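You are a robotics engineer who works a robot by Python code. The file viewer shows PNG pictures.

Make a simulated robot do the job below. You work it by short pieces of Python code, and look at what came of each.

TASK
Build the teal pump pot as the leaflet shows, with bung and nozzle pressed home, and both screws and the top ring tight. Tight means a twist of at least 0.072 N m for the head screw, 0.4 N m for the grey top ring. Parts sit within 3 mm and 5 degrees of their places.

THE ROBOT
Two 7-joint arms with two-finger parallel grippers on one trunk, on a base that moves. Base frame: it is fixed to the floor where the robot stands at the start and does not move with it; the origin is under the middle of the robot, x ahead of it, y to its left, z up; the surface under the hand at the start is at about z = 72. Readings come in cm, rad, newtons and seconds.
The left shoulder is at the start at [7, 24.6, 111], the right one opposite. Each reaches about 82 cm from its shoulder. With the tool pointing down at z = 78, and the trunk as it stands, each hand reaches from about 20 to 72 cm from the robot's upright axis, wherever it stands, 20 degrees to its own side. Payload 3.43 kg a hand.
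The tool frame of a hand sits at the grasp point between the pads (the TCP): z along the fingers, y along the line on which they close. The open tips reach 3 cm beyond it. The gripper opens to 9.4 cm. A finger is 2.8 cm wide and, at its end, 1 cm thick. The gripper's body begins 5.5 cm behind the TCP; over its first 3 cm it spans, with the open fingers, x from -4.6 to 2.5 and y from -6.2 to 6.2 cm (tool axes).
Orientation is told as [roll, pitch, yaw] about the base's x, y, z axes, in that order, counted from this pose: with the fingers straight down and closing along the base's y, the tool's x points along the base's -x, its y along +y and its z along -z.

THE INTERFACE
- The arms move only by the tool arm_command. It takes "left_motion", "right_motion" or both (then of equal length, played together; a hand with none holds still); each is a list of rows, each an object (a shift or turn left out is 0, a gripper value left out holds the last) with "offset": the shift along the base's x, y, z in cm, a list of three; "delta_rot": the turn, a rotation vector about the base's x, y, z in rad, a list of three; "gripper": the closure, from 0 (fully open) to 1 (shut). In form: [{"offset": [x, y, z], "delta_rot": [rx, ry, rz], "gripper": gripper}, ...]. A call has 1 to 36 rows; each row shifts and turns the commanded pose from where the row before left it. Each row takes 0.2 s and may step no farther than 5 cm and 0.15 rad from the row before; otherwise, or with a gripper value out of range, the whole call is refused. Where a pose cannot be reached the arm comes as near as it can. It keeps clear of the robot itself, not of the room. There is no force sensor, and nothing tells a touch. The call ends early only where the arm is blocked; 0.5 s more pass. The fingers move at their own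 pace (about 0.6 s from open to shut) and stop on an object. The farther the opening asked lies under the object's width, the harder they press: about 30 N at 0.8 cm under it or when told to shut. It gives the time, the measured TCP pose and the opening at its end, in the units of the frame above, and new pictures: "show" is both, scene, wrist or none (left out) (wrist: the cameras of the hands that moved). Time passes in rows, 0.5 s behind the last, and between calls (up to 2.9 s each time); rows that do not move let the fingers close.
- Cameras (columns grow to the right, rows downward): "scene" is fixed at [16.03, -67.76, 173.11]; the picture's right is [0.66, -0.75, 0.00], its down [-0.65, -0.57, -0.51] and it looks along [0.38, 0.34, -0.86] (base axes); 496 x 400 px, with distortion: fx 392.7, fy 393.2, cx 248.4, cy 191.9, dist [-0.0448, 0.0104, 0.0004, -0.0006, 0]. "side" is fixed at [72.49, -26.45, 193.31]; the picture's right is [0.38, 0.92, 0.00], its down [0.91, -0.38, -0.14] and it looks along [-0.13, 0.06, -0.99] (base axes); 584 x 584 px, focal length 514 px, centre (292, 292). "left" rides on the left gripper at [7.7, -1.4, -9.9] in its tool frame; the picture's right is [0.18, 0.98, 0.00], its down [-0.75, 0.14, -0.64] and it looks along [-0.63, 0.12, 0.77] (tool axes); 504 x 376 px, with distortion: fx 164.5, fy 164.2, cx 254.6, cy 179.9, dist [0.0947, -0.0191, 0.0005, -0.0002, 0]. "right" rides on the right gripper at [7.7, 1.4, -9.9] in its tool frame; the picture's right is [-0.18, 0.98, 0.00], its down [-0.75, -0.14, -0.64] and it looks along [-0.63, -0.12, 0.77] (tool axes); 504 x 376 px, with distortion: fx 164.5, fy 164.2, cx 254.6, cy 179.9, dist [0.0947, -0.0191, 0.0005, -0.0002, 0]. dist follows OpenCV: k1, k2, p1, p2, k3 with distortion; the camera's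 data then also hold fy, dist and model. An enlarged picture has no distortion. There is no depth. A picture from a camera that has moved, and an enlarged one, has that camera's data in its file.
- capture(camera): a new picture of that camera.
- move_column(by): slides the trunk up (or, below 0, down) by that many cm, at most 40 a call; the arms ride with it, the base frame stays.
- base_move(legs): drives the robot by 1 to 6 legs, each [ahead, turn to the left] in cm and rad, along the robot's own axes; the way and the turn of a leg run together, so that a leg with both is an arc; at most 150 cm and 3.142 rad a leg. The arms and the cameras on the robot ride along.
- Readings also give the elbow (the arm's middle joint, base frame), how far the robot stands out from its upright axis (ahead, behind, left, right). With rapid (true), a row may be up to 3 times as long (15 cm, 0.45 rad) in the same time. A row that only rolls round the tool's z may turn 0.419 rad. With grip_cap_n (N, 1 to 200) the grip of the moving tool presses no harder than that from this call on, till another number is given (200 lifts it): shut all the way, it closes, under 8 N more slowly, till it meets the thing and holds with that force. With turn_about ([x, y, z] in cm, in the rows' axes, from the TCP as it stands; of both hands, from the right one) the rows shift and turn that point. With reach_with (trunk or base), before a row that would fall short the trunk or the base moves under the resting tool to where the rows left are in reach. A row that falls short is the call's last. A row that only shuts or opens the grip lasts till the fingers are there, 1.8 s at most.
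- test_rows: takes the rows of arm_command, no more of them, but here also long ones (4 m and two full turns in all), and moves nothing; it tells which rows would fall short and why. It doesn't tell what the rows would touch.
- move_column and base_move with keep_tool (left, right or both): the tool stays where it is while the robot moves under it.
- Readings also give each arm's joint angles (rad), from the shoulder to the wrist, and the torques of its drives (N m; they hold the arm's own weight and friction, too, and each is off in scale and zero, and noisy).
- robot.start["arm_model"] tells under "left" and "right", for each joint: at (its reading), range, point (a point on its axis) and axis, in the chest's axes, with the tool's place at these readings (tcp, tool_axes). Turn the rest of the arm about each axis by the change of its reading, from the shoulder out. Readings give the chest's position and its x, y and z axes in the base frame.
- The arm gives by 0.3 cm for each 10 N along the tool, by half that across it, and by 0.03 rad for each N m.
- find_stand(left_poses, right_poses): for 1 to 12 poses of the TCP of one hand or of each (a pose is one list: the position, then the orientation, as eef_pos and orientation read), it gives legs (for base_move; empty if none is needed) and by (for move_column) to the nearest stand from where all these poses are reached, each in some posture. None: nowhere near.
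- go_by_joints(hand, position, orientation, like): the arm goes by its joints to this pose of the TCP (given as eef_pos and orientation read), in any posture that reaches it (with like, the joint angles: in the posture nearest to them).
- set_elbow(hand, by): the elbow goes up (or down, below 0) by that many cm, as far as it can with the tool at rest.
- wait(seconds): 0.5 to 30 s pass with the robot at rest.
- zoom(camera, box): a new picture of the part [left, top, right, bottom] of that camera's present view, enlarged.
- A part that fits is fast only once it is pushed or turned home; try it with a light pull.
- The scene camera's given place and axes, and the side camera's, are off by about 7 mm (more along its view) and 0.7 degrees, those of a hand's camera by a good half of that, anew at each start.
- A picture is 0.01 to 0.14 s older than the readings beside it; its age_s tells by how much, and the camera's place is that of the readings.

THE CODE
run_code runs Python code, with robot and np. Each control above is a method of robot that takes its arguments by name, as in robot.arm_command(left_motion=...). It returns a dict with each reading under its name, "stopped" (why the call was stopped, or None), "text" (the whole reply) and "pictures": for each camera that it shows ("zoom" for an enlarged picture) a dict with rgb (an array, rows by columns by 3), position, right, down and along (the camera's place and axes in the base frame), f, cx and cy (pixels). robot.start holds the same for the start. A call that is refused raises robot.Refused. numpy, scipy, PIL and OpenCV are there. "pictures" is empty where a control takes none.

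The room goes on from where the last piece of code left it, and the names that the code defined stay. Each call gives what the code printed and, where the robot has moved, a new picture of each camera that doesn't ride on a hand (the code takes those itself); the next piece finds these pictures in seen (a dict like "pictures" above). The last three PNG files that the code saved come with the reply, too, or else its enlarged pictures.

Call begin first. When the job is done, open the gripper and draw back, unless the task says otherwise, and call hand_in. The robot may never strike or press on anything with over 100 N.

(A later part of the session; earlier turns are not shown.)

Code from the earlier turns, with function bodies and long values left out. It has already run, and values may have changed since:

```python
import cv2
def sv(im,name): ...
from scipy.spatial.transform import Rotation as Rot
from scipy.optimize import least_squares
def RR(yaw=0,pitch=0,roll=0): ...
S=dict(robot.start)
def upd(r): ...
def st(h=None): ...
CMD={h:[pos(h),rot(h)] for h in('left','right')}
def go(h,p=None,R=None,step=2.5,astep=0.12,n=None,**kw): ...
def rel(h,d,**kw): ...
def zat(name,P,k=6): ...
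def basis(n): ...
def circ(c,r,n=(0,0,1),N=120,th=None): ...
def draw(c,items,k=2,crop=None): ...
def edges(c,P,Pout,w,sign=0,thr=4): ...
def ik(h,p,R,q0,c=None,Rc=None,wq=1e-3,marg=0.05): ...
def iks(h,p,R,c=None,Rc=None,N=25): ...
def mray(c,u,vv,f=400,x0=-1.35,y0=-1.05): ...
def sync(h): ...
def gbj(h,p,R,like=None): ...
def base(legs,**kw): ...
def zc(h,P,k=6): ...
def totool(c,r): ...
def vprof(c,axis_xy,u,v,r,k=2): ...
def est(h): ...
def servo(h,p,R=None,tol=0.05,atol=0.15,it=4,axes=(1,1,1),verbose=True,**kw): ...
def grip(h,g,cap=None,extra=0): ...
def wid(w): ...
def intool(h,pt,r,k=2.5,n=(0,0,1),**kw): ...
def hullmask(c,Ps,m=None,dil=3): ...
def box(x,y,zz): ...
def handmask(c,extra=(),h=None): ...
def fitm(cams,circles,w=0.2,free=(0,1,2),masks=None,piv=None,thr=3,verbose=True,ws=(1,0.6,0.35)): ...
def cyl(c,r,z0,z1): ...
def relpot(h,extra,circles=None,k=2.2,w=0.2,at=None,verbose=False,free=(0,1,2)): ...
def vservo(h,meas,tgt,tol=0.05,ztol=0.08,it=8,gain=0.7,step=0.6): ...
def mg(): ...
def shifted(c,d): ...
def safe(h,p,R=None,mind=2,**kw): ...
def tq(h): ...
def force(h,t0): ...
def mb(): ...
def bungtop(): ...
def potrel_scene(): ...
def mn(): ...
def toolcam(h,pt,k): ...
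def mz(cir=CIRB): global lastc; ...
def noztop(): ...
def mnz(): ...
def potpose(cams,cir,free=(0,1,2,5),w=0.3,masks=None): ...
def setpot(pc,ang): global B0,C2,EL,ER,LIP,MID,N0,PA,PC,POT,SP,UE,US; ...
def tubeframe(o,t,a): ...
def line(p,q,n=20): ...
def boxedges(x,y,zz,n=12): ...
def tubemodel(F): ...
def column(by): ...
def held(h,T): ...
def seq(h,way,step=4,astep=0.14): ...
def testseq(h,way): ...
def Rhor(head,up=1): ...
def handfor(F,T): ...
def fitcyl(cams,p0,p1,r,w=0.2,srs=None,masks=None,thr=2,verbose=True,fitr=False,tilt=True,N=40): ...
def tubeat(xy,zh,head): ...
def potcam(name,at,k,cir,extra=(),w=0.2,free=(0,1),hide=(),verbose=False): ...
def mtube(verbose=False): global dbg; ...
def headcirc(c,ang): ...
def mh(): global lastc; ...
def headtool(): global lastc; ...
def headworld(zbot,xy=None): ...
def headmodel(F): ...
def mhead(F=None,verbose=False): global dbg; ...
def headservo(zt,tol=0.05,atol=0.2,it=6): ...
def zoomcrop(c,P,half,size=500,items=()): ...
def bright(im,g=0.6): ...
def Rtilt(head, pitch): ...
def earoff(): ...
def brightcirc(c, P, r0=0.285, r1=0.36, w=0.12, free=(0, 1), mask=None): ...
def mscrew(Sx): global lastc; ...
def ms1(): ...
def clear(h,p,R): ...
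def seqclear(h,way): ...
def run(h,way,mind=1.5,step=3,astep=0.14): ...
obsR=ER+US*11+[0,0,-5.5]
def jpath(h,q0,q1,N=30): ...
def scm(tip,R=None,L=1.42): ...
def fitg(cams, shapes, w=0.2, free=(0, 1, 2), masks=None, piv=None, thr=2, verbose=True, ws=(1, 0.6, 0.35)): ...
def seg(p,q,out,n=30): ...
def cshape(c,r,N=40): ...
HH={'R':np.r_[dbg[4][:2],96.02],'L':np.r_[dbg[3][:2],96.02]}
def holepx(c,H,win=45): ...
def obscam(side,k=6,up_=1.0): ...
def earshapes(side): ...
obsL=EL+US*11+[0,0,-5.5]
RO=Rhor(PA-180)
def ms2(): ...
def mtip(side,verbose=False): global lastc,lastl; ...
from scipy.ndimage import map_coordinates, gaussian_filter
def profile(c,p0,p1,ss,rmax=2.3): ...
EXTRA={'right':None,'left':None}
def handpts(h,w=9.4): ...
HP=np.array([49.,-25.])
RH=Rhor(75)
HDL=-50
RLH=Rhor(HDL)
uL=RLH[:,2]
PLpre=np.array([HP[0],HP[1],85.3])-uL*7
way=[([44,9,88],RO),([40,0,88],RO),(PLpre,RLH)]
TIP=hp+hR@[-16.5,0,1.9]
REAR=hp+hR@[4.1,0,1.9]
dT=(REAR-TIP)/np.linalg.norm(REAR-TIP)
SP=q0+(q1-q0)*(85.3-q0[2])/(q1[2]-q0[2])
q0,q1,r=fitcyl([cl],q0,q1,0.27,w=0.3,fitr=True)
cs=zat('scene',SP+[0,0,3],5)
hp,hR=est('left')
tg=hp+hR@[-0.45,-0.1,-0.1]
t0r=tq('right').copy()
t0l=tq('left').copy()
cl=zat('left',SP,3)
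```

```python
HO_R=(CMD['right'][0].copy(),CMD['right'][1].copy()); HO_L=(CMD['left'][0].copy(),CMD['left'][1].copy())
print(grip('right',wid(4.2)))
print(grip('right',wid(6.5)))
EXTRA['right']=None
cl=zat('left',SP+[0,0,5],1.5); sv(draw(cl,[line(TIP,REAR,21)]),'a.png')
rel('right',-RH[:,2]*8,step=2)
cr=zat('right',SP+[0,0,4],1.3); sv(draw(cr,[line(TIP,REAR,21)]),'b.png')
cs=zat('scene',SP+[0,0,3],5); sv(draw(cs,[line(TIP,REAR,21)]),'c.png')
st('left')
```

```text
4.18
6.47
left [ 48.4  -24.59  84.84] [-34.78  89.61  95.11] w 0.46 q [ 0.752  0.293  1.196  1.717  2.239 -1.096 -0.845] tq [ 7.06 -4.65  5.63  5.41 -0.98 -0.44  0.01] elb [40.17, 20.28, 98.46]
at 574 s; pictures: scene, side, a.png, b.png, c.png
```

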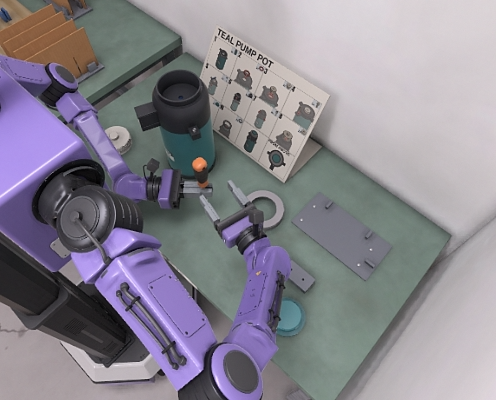

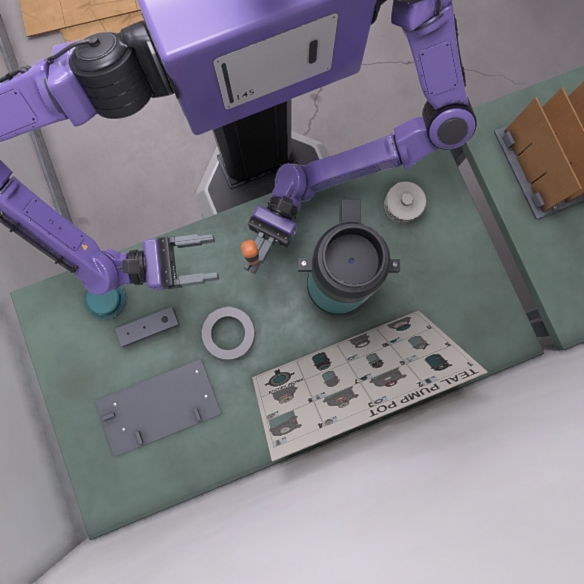

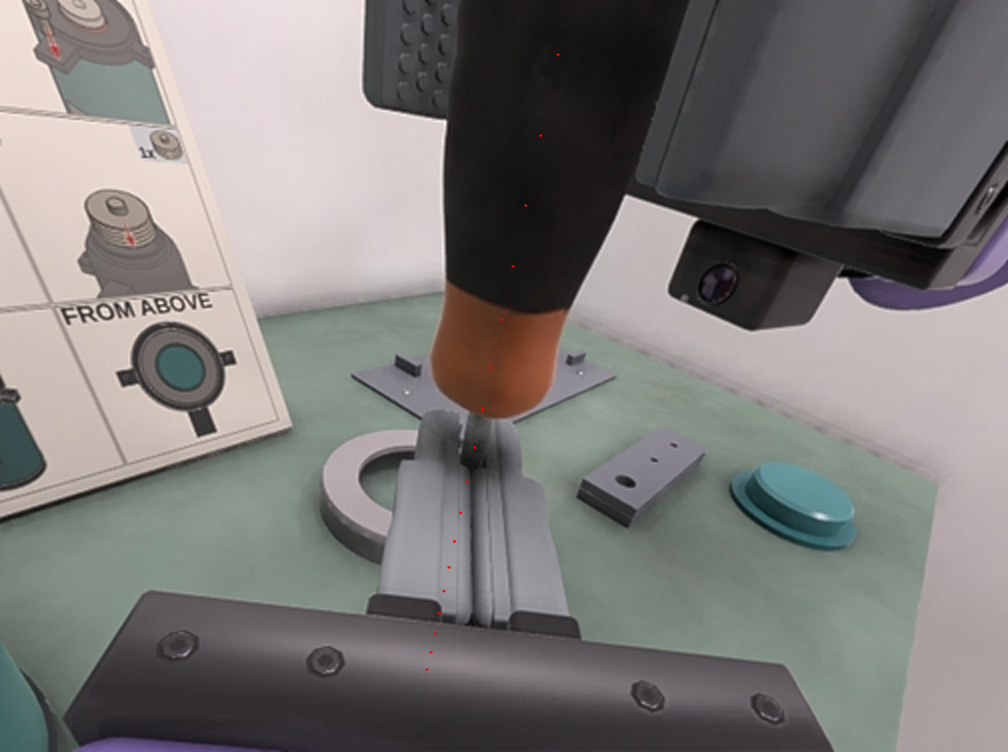

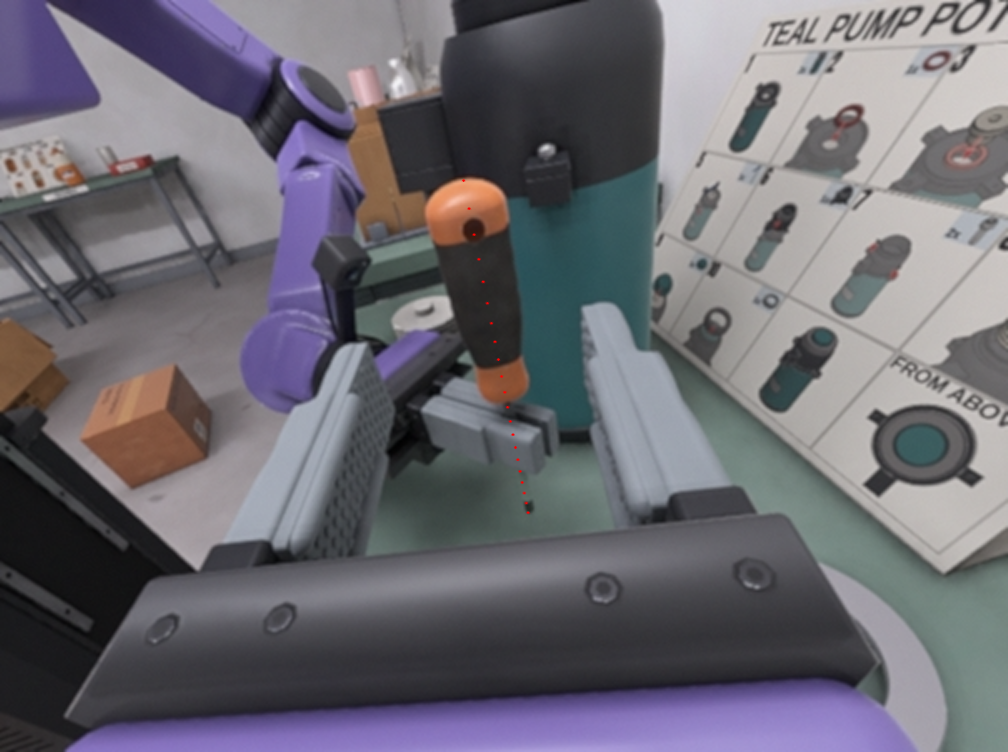

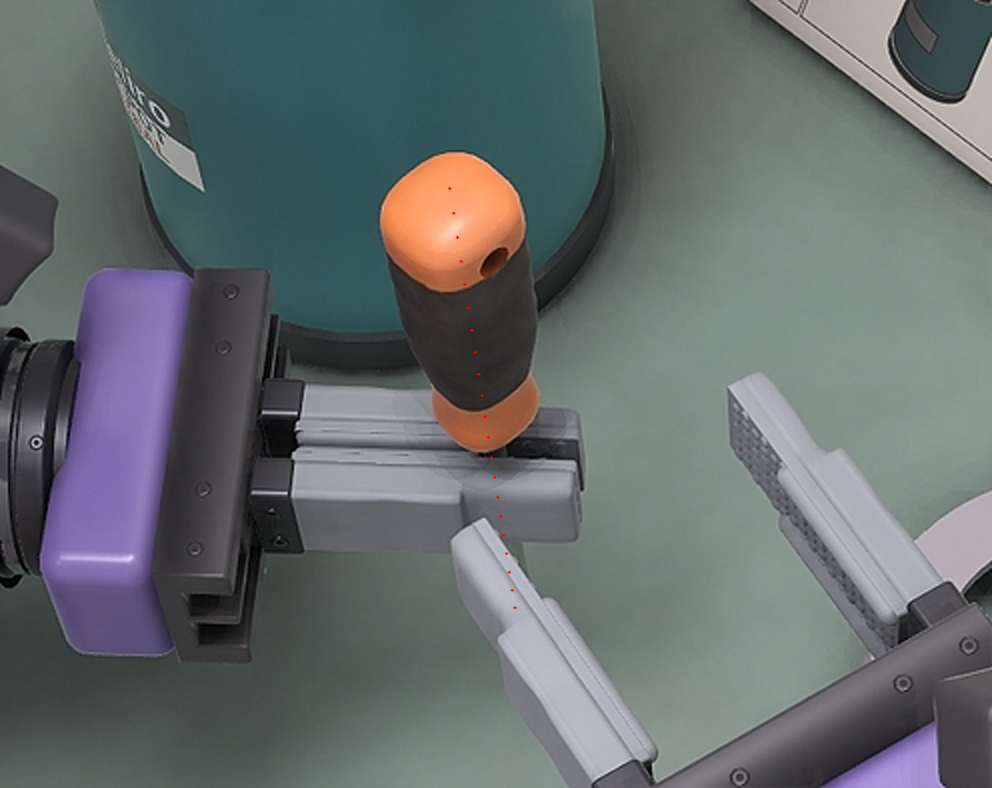

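```python
way=[([50,-38,96],Rhor(75)),([53,-48,98],RR(-100)),([53,-50,98],RR(0)),([53,-42,103],RR(75)),([49,-25.2,104],RR(75))]
run('right',way)
st('right')
cr=zat('right',SP+[0,0,8],2); sv(draw(cr,[line(TIP,REAR,21)]),'a.png')
cs=zat('side',SP+[0,0,8],5); sv(draw(cs,[line(TIP,REAR,21)]),'b.png')
```

```text
{'pot': 8.1, 'leaf': 25.0, 'table': 17.0, 'wall': 30.3} every row is in reach
right [ 49.2  -25.21 103.93] [-0.06  0.   74.77] w 6.47 q [ 1.829  0.986  1.417  2.37  -0.852 -1.829  0.641] tq [ 9.59 -0.6   6.99 -1.42 -0.06  0.13 -0.06] elb [39.46, -57.25, 124.42]
at 584 s; pictures: scene, side, a.png, b.png
```

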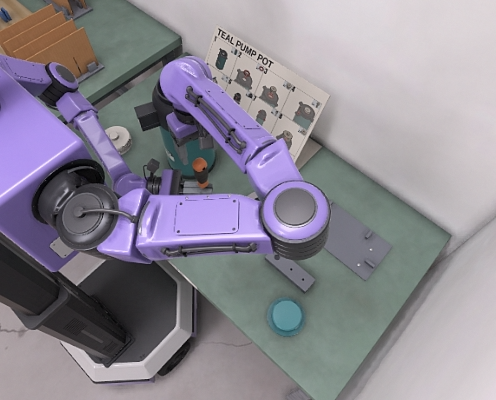

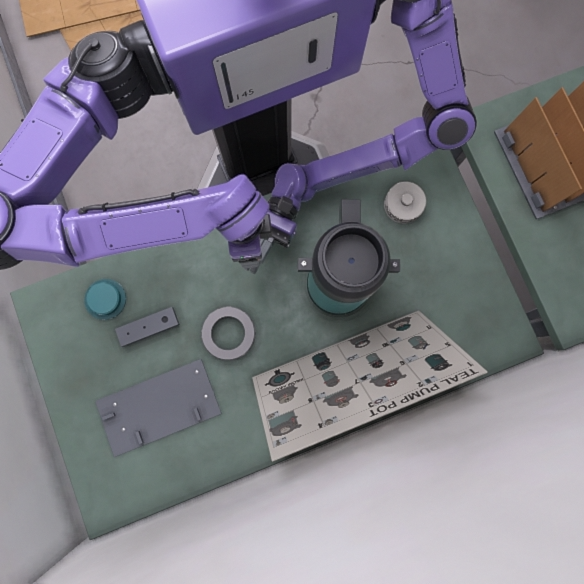

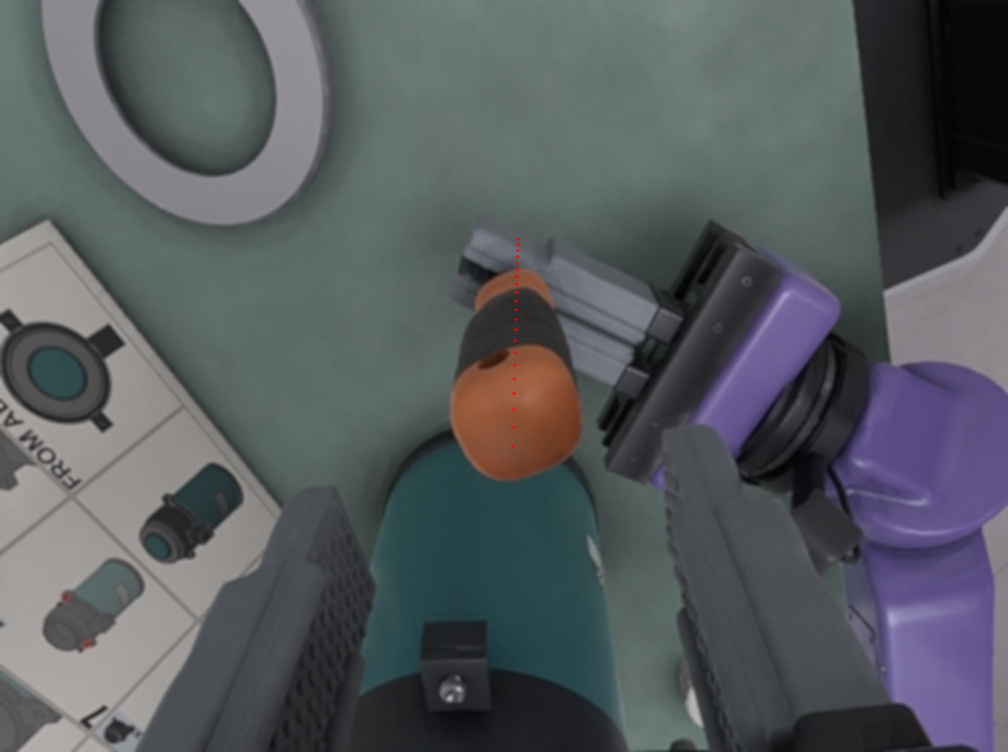

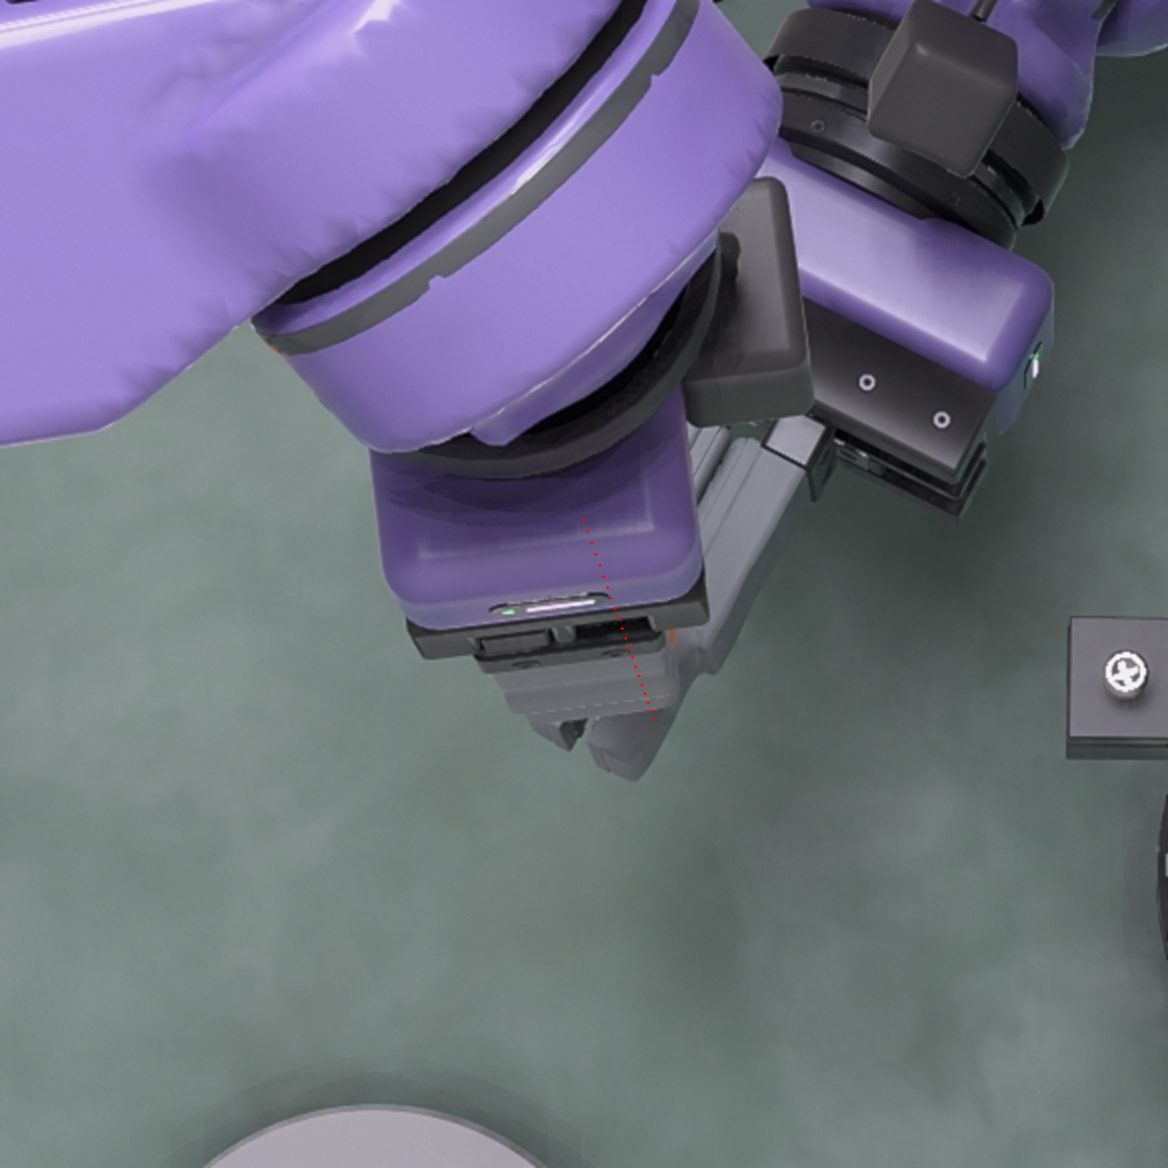

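```python
PS=np.array([0,9.5,9.7,10,10.5,11,11.5,12,12.5,13,13.5,14,14.5,15,15.5,16,17,18,18.5,19,19.5,20,20.5])
PRr=np.array([.28,.28,.9,1.2,1.36,1.41,1.39,1.35,1.32,1.35,1.43,1.49,1.555,1.59,1.63,1.64,1.64,1.63,1.64,1.72,1.72,1.6,1.2])
def sdsil(cm,tip,d,ss,sg,dr=0):
    rr=np.interp(ss,PS,PRr)+dr; v=cm.C-tip; v=v-d*(v@d); L=np.linalg.norm(v); v/=L
    return tip+np.outer(ss,d)+rr[:,None]*(v*rr[:,None]/L+sg*np.cross(d,v)*np.sqrt(1-(rr[:,None]/L)**2))
def sdfit(views,tip,d,w=0.25,prior=0.3,verbose=True):
    # views: (cam, s-array)
    a,b=basis(d); x=np.zeros(4+len(views))
    def ax_(x):
        t=tip+x[0]*a+x[1]*b; e=tip+d*20+x[2]*a+x[3]*b; return t,(e-t)/np.linalg.norm(e-t)
    for k in(1,0.7,0.4):
        E=[]
        for i,(cm,ss) in enumerate(views):
            t,dd=ax_(x)
            for sg in(1,-1):
                P=sdsil(cm,t,dd,ss,sg,x[4+i]); U,Nn,ok=edges(cm,P,sdsil(cm,t,dd,ss,sg,x[4+i]+0.05),max(1.5,w*k*cm.f/cm.depth(P.mean(0))),0,2); ok[0]=ok[-1]=False
                E.append((i,cm,ss,sg,U,Nn,ok))
        def f(x):
            t,dd=ax_(x)
            return np.concatenate([((cm.proj(sdsil(cm,t,dd,ss,sg,x[4+i]))-U)*Nn).sum(1)[ok] for i,cm,ss,sg,U,Nn,ok in E]+[x[:4]*prior,x[4:]*3])
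        s=least_squares(f,x,loss='cauchy',f_scale=0.7); x=s.x
    t,dd=ax_(x)
    if verbose: print('sd tip',t,'dir',dd,'dr',x[4:],'n',[int(e[6].sum()) for e in E],'med %.2f'%np.median(abs(s.fun)))
    return t,dd
def sdshow(cm,t,d,name,ss=np.arange(0.5,20.6,0.5)):
    sv(draw(cm,[sdsil(cm,t,d,ss,1),sdsil(cm,t,d,ss,-1),t]),name)
cl=zat('left',SP+[0,0,5],1.5)
cr=zat('right',SP+[0,0,8],4)
T1,D1=sdfit([(cl,np.linspace(10.6,17.5,40)),(cr,np.linspace(13.5,19.4,40))],TIP,dT)
sdshow(cl,T1,D1,'a.png'); sdshow(cr,T1,D1,'b.png')
```

```text
sd tip [ 48.855 -25.853  77.274] dir [0.005 0.035 0.999] dr [0.015 0.056] n [24, 34, 38, 37] med 0.66
at 584 s; pictures: a.png, b.png
```

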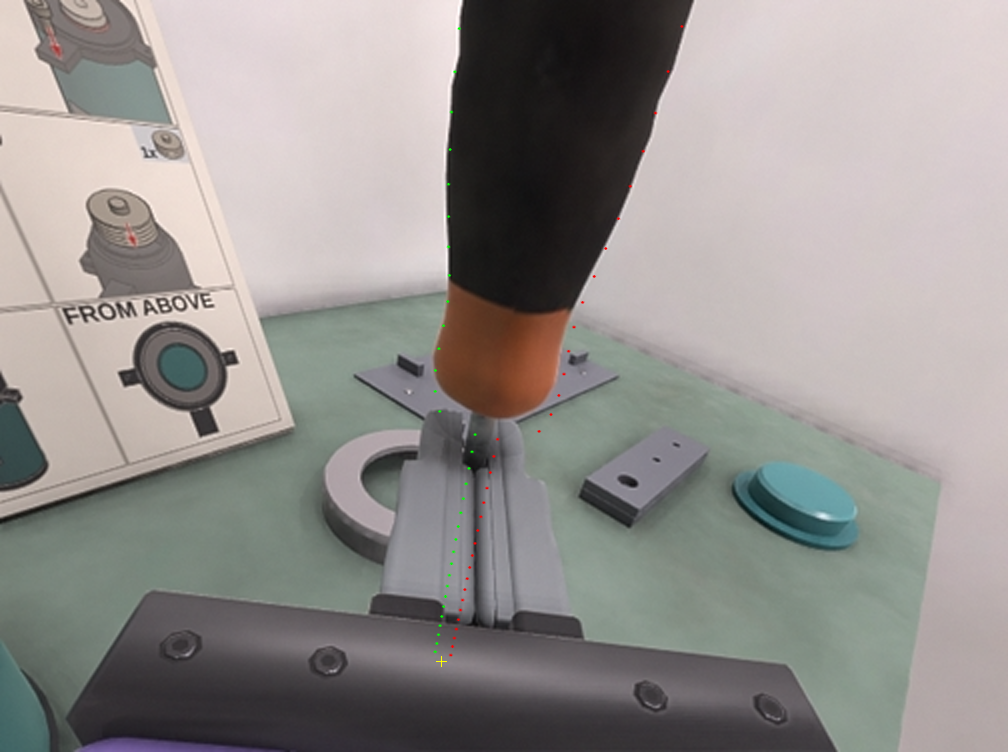

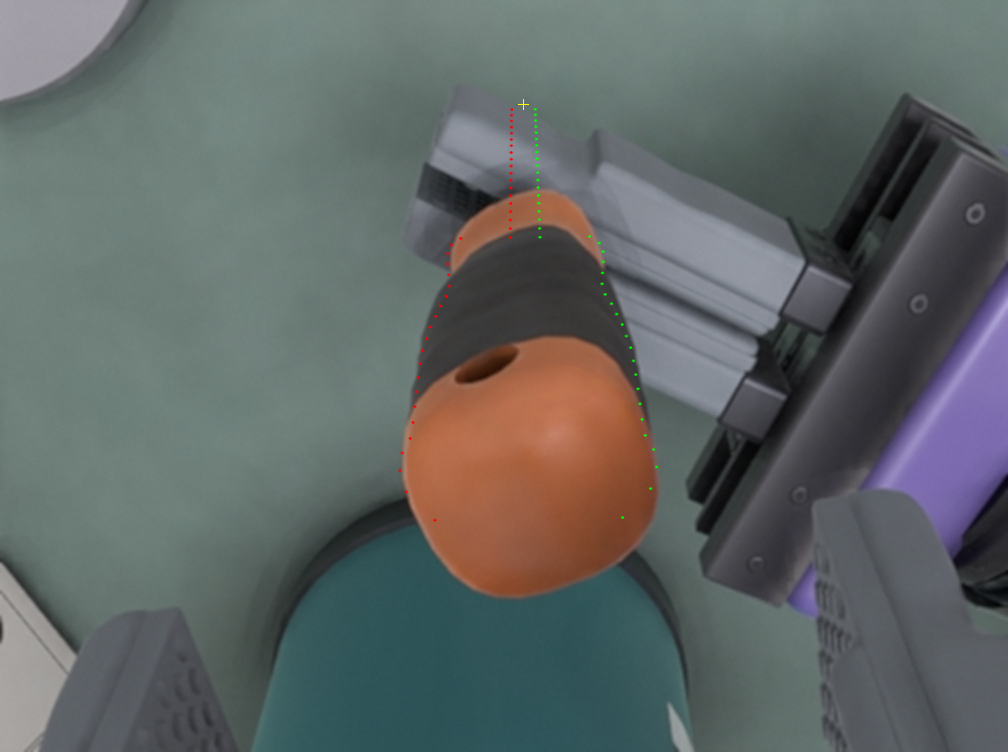

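```python
lp,lR=est('left'); print(lp,lR)
# axis guess: in the left pad plane
def inplane(P): return P-lR[:,1]*((P-lp)@lR[:,1])
TIP2=inplane(TIP); REAR2=inplane(REAR); print(TIP2,REAR2)
D2=(REAR2-TIP2)/np.linalg.norm(REAR2-TIP2)
def Raxis(d,yaw):
    R=RR(yaw); v=np.cross(R[:,2],-d); return Rot.from_rotvec(v).as_matrix()@R
R40=Raxis(D2,40)
go('right',TIP2+D2*26.5,R40); servo('right',TIP2+D2*26.5,R40,tol=0.1,atol=0.4,it=1)
run('right',[(CMD['right'][0]-D2*10.2,CMD['right'][1])],step=1.5)
servo('right',TIP2+D2*16.3,R40,tol=0.06,atol=0.3,it=3)
cr=zat('right',TIP2+D2*9,2.5); sdshow(cr,TIP2,D2,'a.png')
cr6=zat('right',TIP2+D2*3,6); sdshow(cr6,TIP2,D2,'b.png')
cl=zat('left',SP+[0,0,5],1.5); sdshow(cl,TIP2,D2,'c.png')
```

```text
[ 48.459 -24.759  84.813] [[-0.    -0.765  0.644]
 [-0.006 -0.644 -0.765]
 [ 1.    -0.004 -0.004]]
[ 48.882 -25.217  77.274] [ 48.866 -25.322  97.873]
servo 1 at [ 48.873 -25.527 103.863] err [-0.011  0.174 -0.09 ] [-0.502  0.056  0.191] cmd- [-0.118  0.168 -0.172]
{'pot': 4.9, 'leaf': 25.4, 'table': 18.5, 'wall': 34.7} every row is in reach
servo 3 at [ 48.92  -25.161  93.644] err [-0.051 -0.14  -0.07 ] [ 0.339  0.048 -0.289] cmd- [-0.054 -0.078 -0.125]
at 591 s; pictures: scene, side, a.png, b.png, c.png
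```

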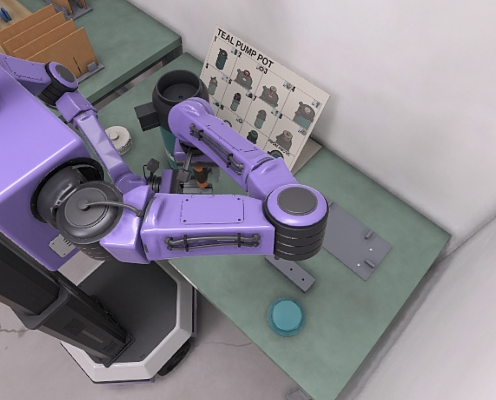

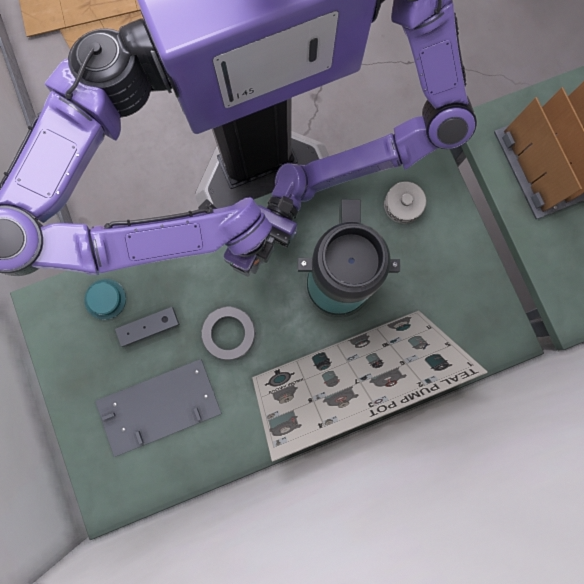

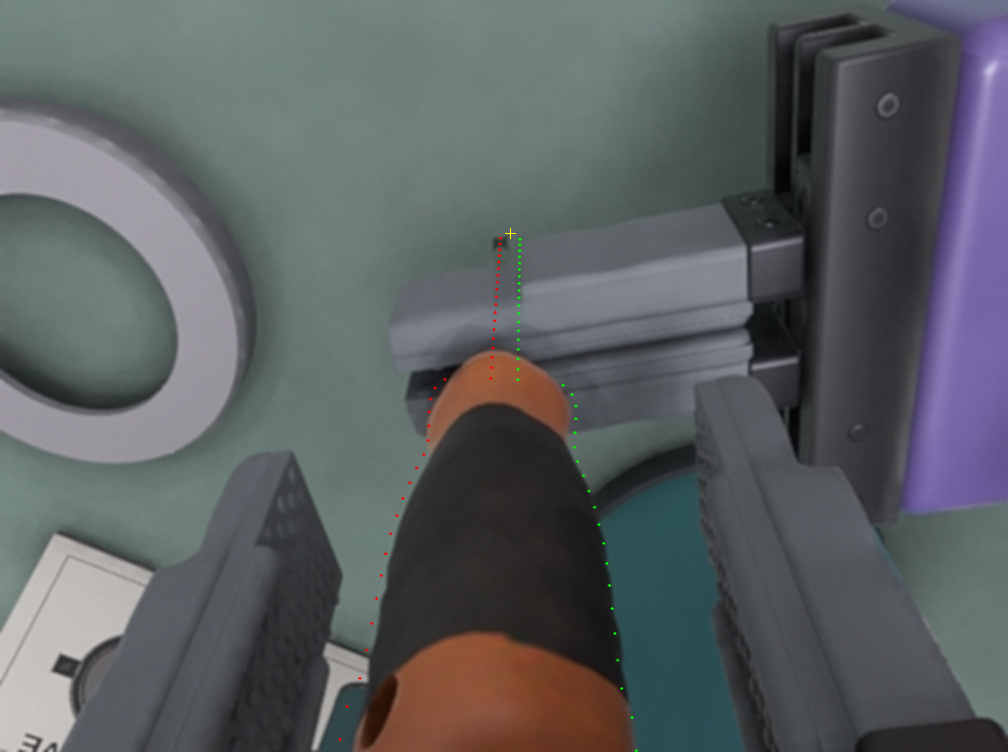

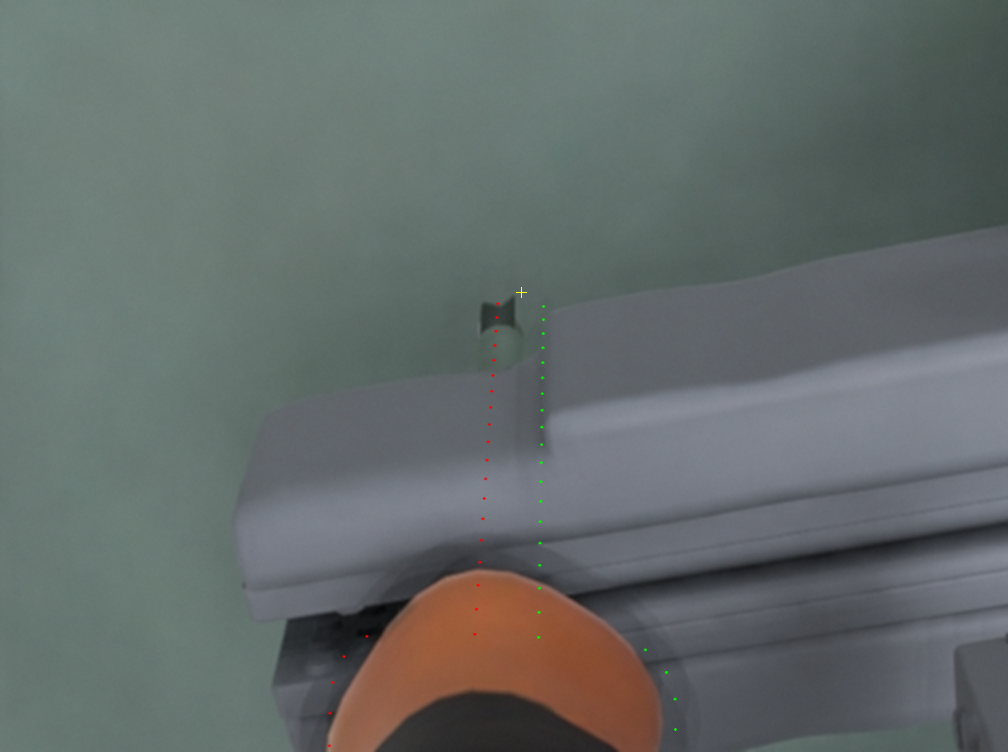

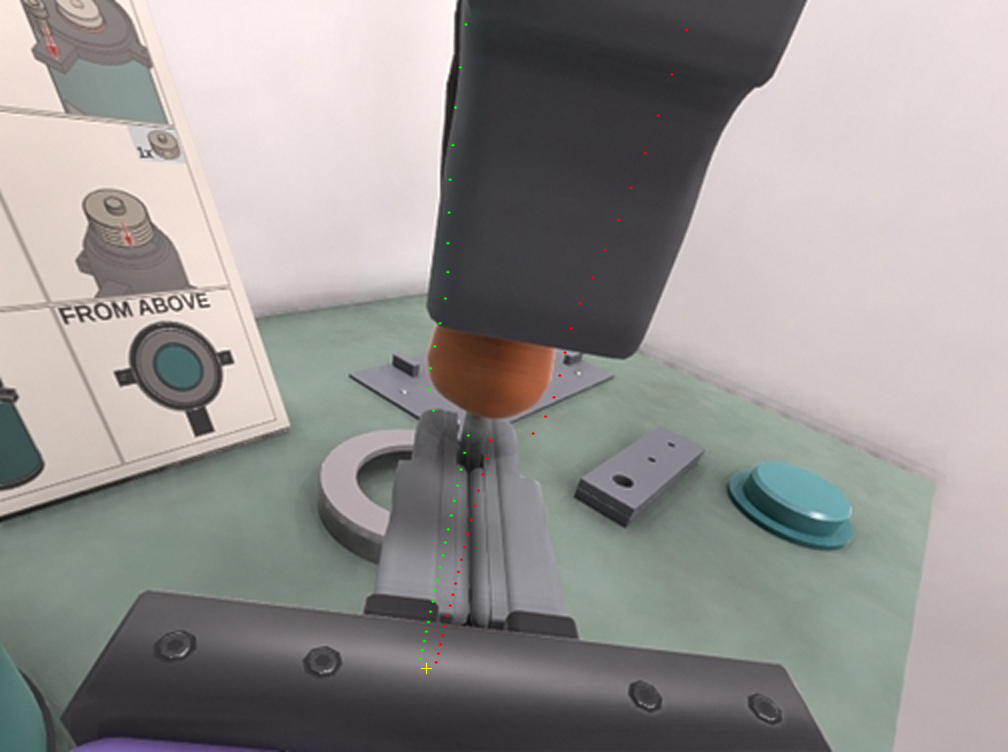

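```python
tg=TIP2+D2*16.3
for k in range(5):
    hp,hR=est('right'); e=tg-hp; er=Rot.from_matrix(R40@hR.T).as_rotvec()
    print(hR.T@e,np.degrees(hR.T@er))
    if abs((hR.T@e)[0])<0.05 and abs(np.degrees(hR.T@er)[1])<0.2: break
    go('right',CMD['right'][0]+0.6*e,Rot.from_rotvec(0.6*er).as_matrix()@CMD['right'][1])
print(grip('right',wid(4.0)))
print(grip('right',1,cap=200))
upd(robot.wait(seconds=0.5)); print(S['right_grip_width'])
HO2_R=(CMD['right'][0].copy(),CMD['right'][1].copy())
print(grip('left',wid(1.5))); print(grip('left',wid(4.0)))
cr6=zat('right',TIP2+D2*3,6); sdshow(cr6,TIP2,D2,'b.png')
rel('left',-uL*6,step=2)
st('right')
hp,hR=est('right'); 
cl=zat('left',hp+hR@[0,0,11],2.5); sdshow(cl,hp+hR@[0,0,16.3],-hR[:,2],'a.png')
cr=zat('right',hp+hR@[0,0,12],5); sdshow(cr,hp+hR@[0,0,16.3],-hR[:,2],'c.png')
```

```text
[ 0.129 -0.074  0.07 ] [-0.289 -0.182  0.289]
[-0.071  0.155 -0.085] [ 0.164  0.104 -0.039]
[-0.018  0.026  0.012] [0.043 0.057 0.006]
3.95
3.3
3.3
1.49
4.0
right [ 48.89 -25.36  93.56] [ 0.29 -0.29 39.99] w 3.3 q [ 1.653  0.958  1.211  2.347 -1.279 -1.578  1.171] tq [10.74 -0.67  6.99  0.69 -0.01  0.03 -0.01] elb [40.52, -56.84, 120.81]
at 596 s; pictures: scene, side, b.png, a.png, c.png
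```

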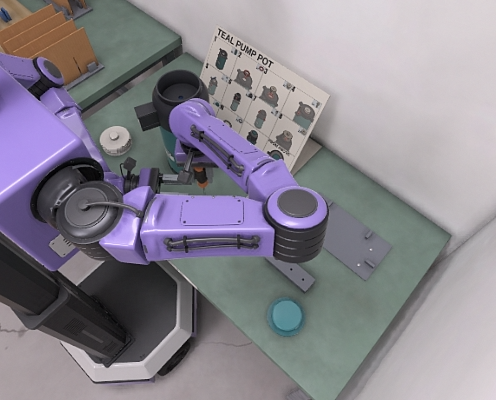

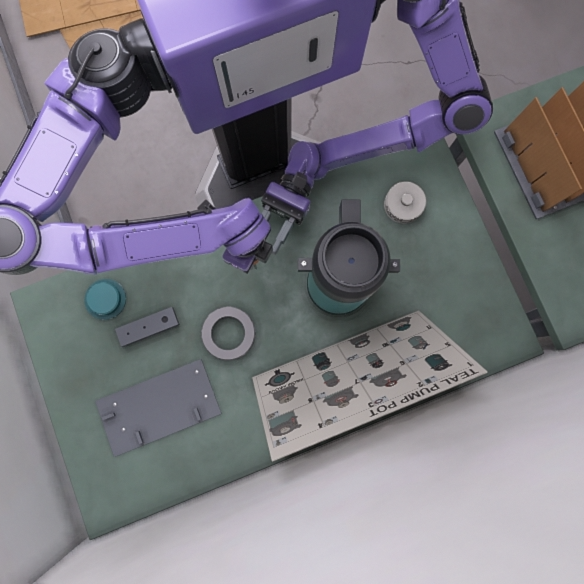

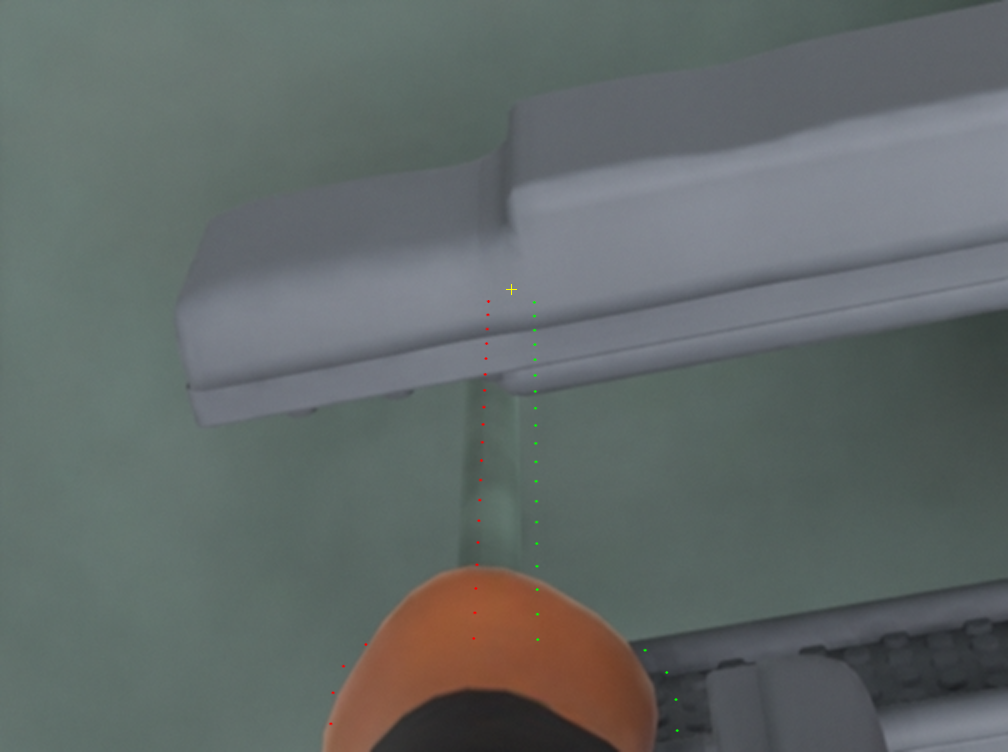

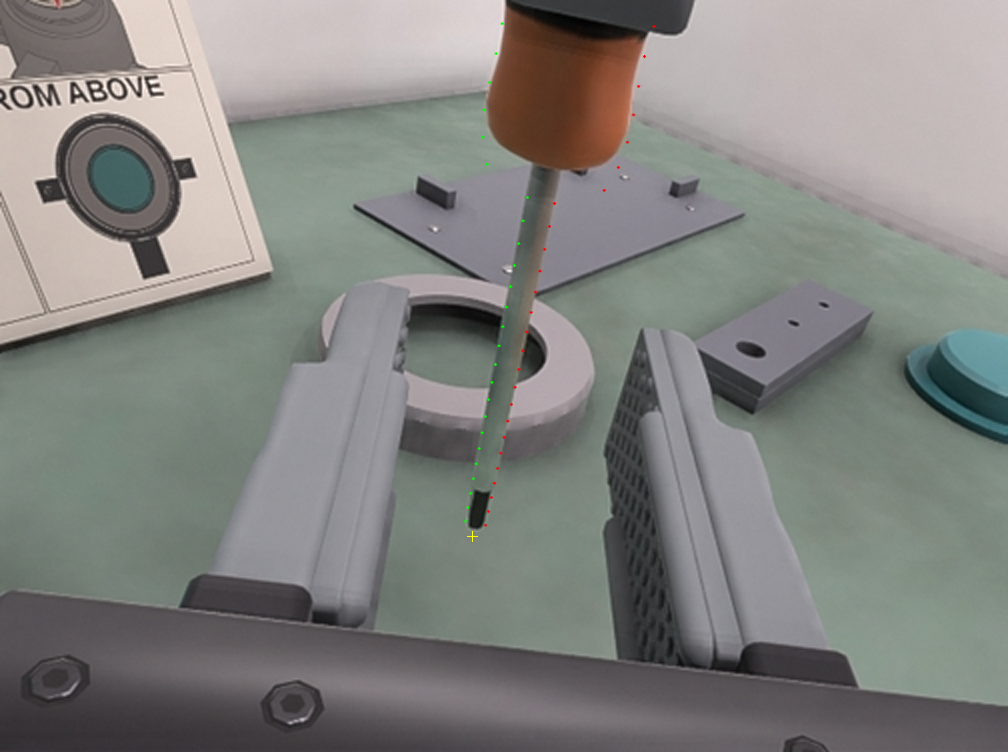

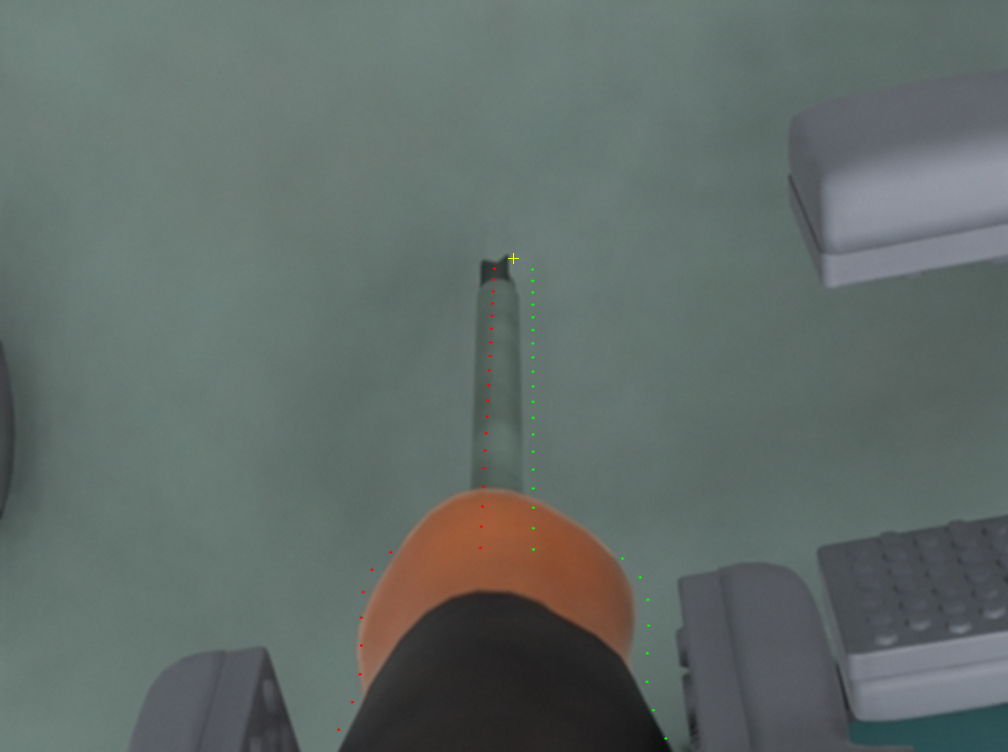

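```python
EXTRA['right']=line([0,0,3],[0,0,16.3],8)
go('right',[48.9,-25.3,106.0],RR(40))
rel('left',uL*6,step=2)
tipv={}
ims=[]
for yw in (-50,40,130,220):
    run('right',[(CMD['right'][0],RR(yw))])
    upd(robot.wait(seconds=0.5))
    hp,hR=est('right'); T=hp+hR@[0,0,16.0]
    c=zat('left',T+[0,0,1.2],6); tipv[yw]=(c,hp,hR); print(yw,hp,S['right_joint angles'][6])
    im=draw(c,[line(T,T-hR[:,2]*4,9)]); u=c.proj(T[None])[0]*2; x0=int(np.clip(u[0]-125,0,1008-250)); ims.append(im[:,x0:x0+250])
sv(np.hstack(ims),'a.png')
```

```text
{'pot': 8.6, 'leaf': 28.1, 'table': 17.7, 'wall': 34.4} every row is in reach
-50 [ 48.839 -25.454 106.201] 2.672
{'pot': 8.6, 'leaf': 28.1, 'table': 17.7, 'wall': 34.4} every row is in reach
40 [ 48.857 -25.485 105.947] 1.218
{'pot': 8.6, 'leaf': 28.1, 'table': 17.7, 'wall': 34.4} every row is in reach
130 [ 48.911 -25.297 105.988] -0.237
{'pot': 8.6, 'leaf': 28.1, 'table': 17.7, 'wall': 31.2} every row is in reach
220 [ 48.883 -25.386 106.045] -1.676
at 613 s; pictures: scene, side, a.png
```

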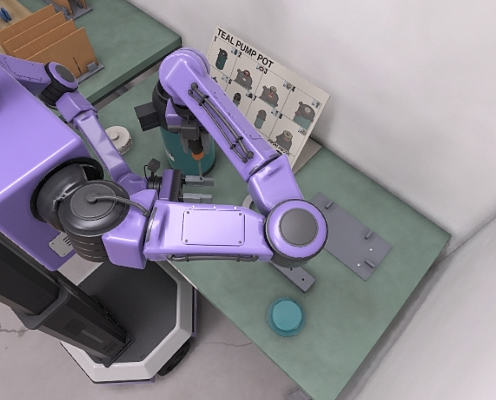

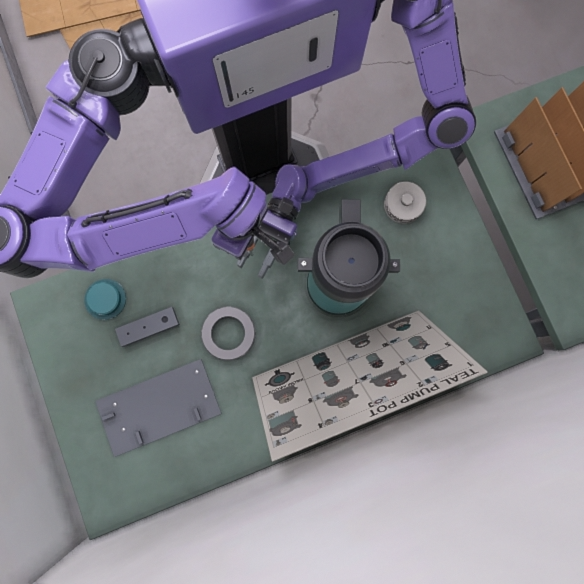

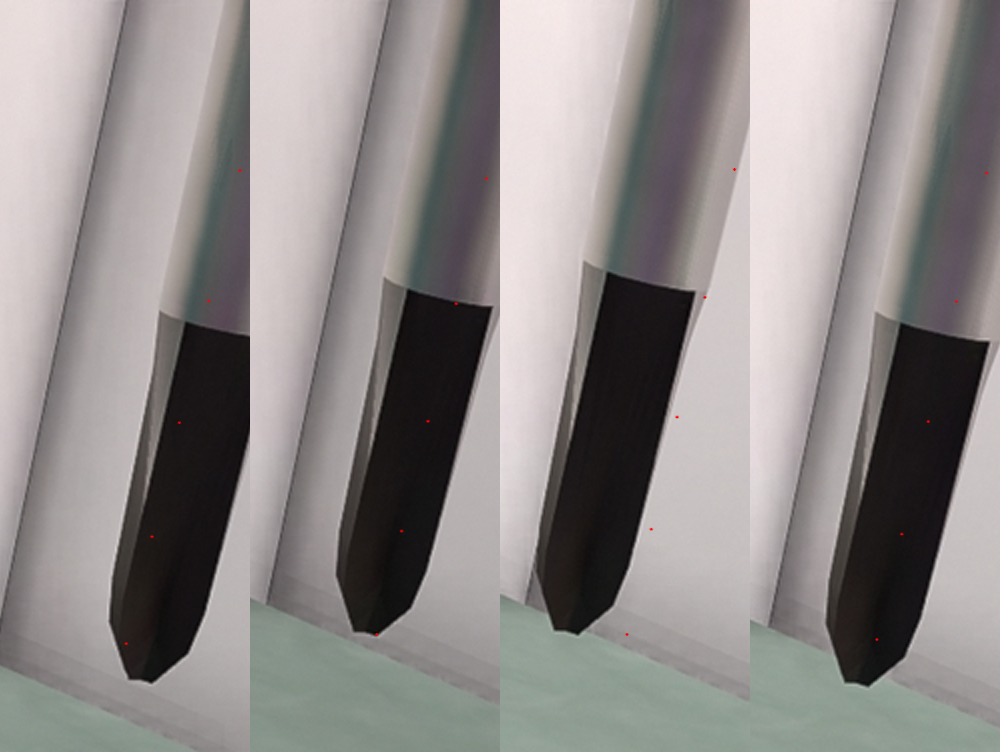

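```python
ims=[]
for yw in (205,190,175,160,145):
    go('right',None,RR(yw)); upd(robot.wait(seconds=0.5))
    hp,hR=est('right'); T=hp+hR@[0,0,16.0]
    c=zat('left',T+[0,0,1.2],6); tipv[yw]=(c,hp,hR)
def tippx(c,P):
    u=c.proj(P[None])[0]; g=c.rgb.astype(float).mean(2); m=(g<85).astype(np.uint8)
    n,lab,stt,cen=cv2.connectedComponentsWithStats(m); 
    i=max(range(1,n),key=lambda i:stt[i,4]-20*np.linalg.norm(cen[i]-u)); ys,xs=np.where(lab==i)
    dn=c.proj((P-[0,0,0.5])[None])[0]-u; dn/=np.linalg.norm(dn); s=xs*dn[0]+ys*dn[1]; k=s>s.max()-2.5
    p=np.array([xs[k].mean(),ys[k].mean()]); return p+dn*(s.max()-p@dn)
obs=[]
for yw in (220,205,190,175,160,145,130,40,-50):
    c,hp,hR=tipv[yw]; T=hp+hR@[0,0,16.0]; u=tippx(c,T+[0,0,0.5]); obs.append((c,hp,hR,u))
    if yw>=130:
        x0=int(u[0]-28); y0=int(u[1]-200); im=np.clip(c.rgb[max(y0,0):y0+215,x0:x0+95].astype(float)**0.6*255**0.4,0,255); ims.append(cv2.resize(im,(190,430),interpolation=cv2.INTER_CUBIC).clip(0,255))
sv(np.hstack(ims),'a.png')
def f(x): return np.concatenate([c.proj((hp+hR@x[:3]+lR[:,1]*x[3])[None])[0]-u for c,hp,hR,u in obs])
s=least_squares(f,[0,0,16,0]); print(s.x,s.fun.reshape(-1,2)); TT=s.x[:3].copy()
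```

```text
[ 0.024 -0.207 16.116 -0.064] [[ 0.612 -5.76 ]
 [-0.604 -2.907]
 [-2.852 -0.916]
 [ 1.589  0.604]
 [ 0.544  4.271]
 [-3.231 -3.649]
 [ 1.504  7.152]
 [-1.883  5.247]
 [ 4.305 -3.61 ]]
at 621 s; pictures: scene, side, a.png
```

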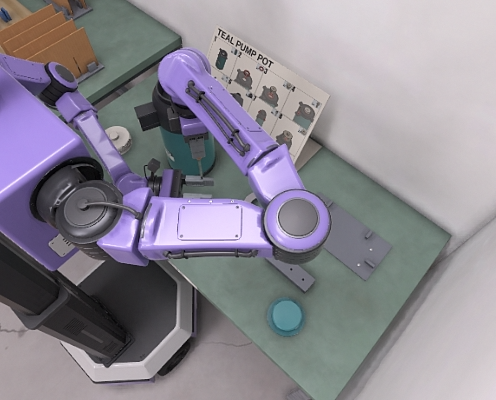

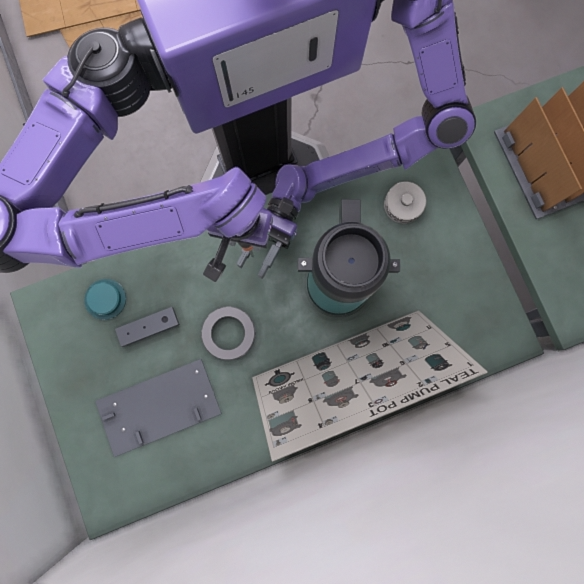

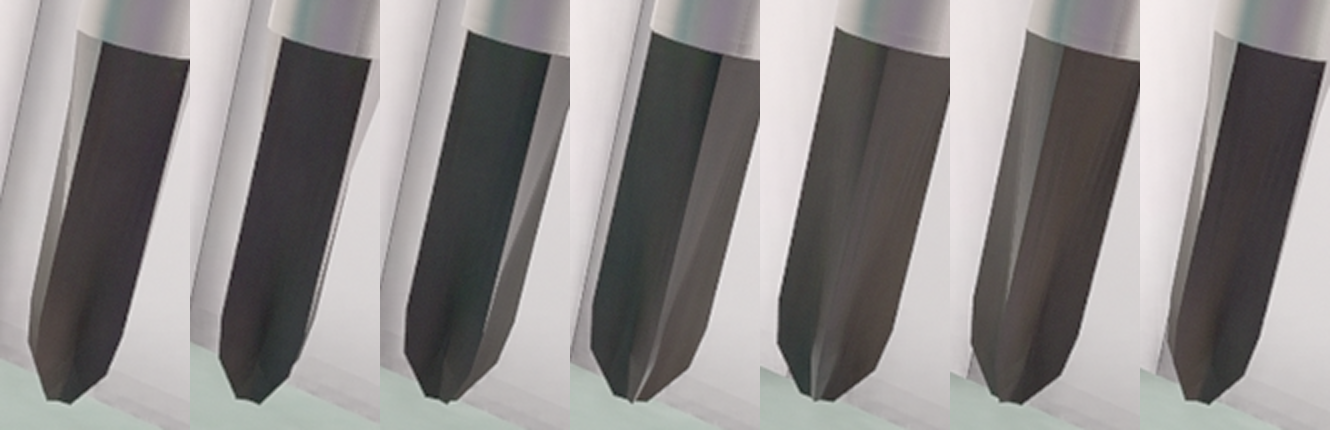

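```python
BL=46.4
def crossang(c,P,rs=(0.17,0.21,0.25)):
    g=gaussian_filter(c.rgb.astype(float).mean(2),0.6); th=np.radians(np.arange(0,360,3.)); v=0
    for r in rs:
        U=c.proj(np.array(P)+r*np.c_[np.cos(th),np.sin(th),0*th]); v=v+map_coordinates(g,[U[:,1],U[:,0]],order=1)
    z4=np.mean(v*np.exp(4j*th))/len(rs); return (np.degrees(np.angle(-z4))/4)%90,abs(z4)
grip('left',1,cap=30) if False else None
run('left',[(CMD['left'][0]-uL*7,RLH)]); grip('left',1)
print(obsR,obsL)
run('left',[(obsR+US*5-[0,0,1.5],RO),(obsR,RO)])
ims=[];SC={}
for sd in 'RL':
    P=HH[sd]+[0,0,0.75]; c=zat('side',P,10); p,PP=brightcirc(c,P); SC[sd]=(p,crossang(c,p)); print(sd,p,p-P,SC[sd][1])
    a=np.radians(SC[sd][1][0]); pts=np.array([p+0.5*np.array([np.cos(a+k*np.pi/2),np.sin(a+k*np.pi/2),0]) for k in range(4)])
    im=draw(c,[pts],k=2); u=(c.proj(p[None])[0]*2).astype(int); ims.append(cv2.resize(im[u[1]-100:u[1]+100,u[0]-100:u[0]+100],(500,500),interpolation=cv2.INTER_CUBIC))
sv(np.hstack(ims),'a.png')
c=obscam('R',6,0.5); P=HH['R']; sv(draw(c,[circ(P,0.45,N=24),circ(P+[0,0,0.75],0.36,N=24)]),'b.png'); ref0=c
```

```text
{'pot': 4.9, 'leaf': 21.6, 'table': 7.9, 'wall': 38.3} every row is in reach
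[ 45.386 -12.408  89.909] [52.27   3.594 89.909]
{'pot': 4.0, 'leaf': 26.3, 'table': 7.9, 'wall': 42.5} every row is in reach
R [ 55.477 -16.777  96.77 ] [ 0.02  -0.032  0.   ] (np.float64(43.24691191582228), np.float64(21.79798052645826))
L [62.368 -0.806 96.77 ] [-0.022 -0.028  0.   ] (np.float64(40.16538972556577), np.float64(9.446727500036747))
at 625 s; pictures: scene, side, a.png, b.png
```

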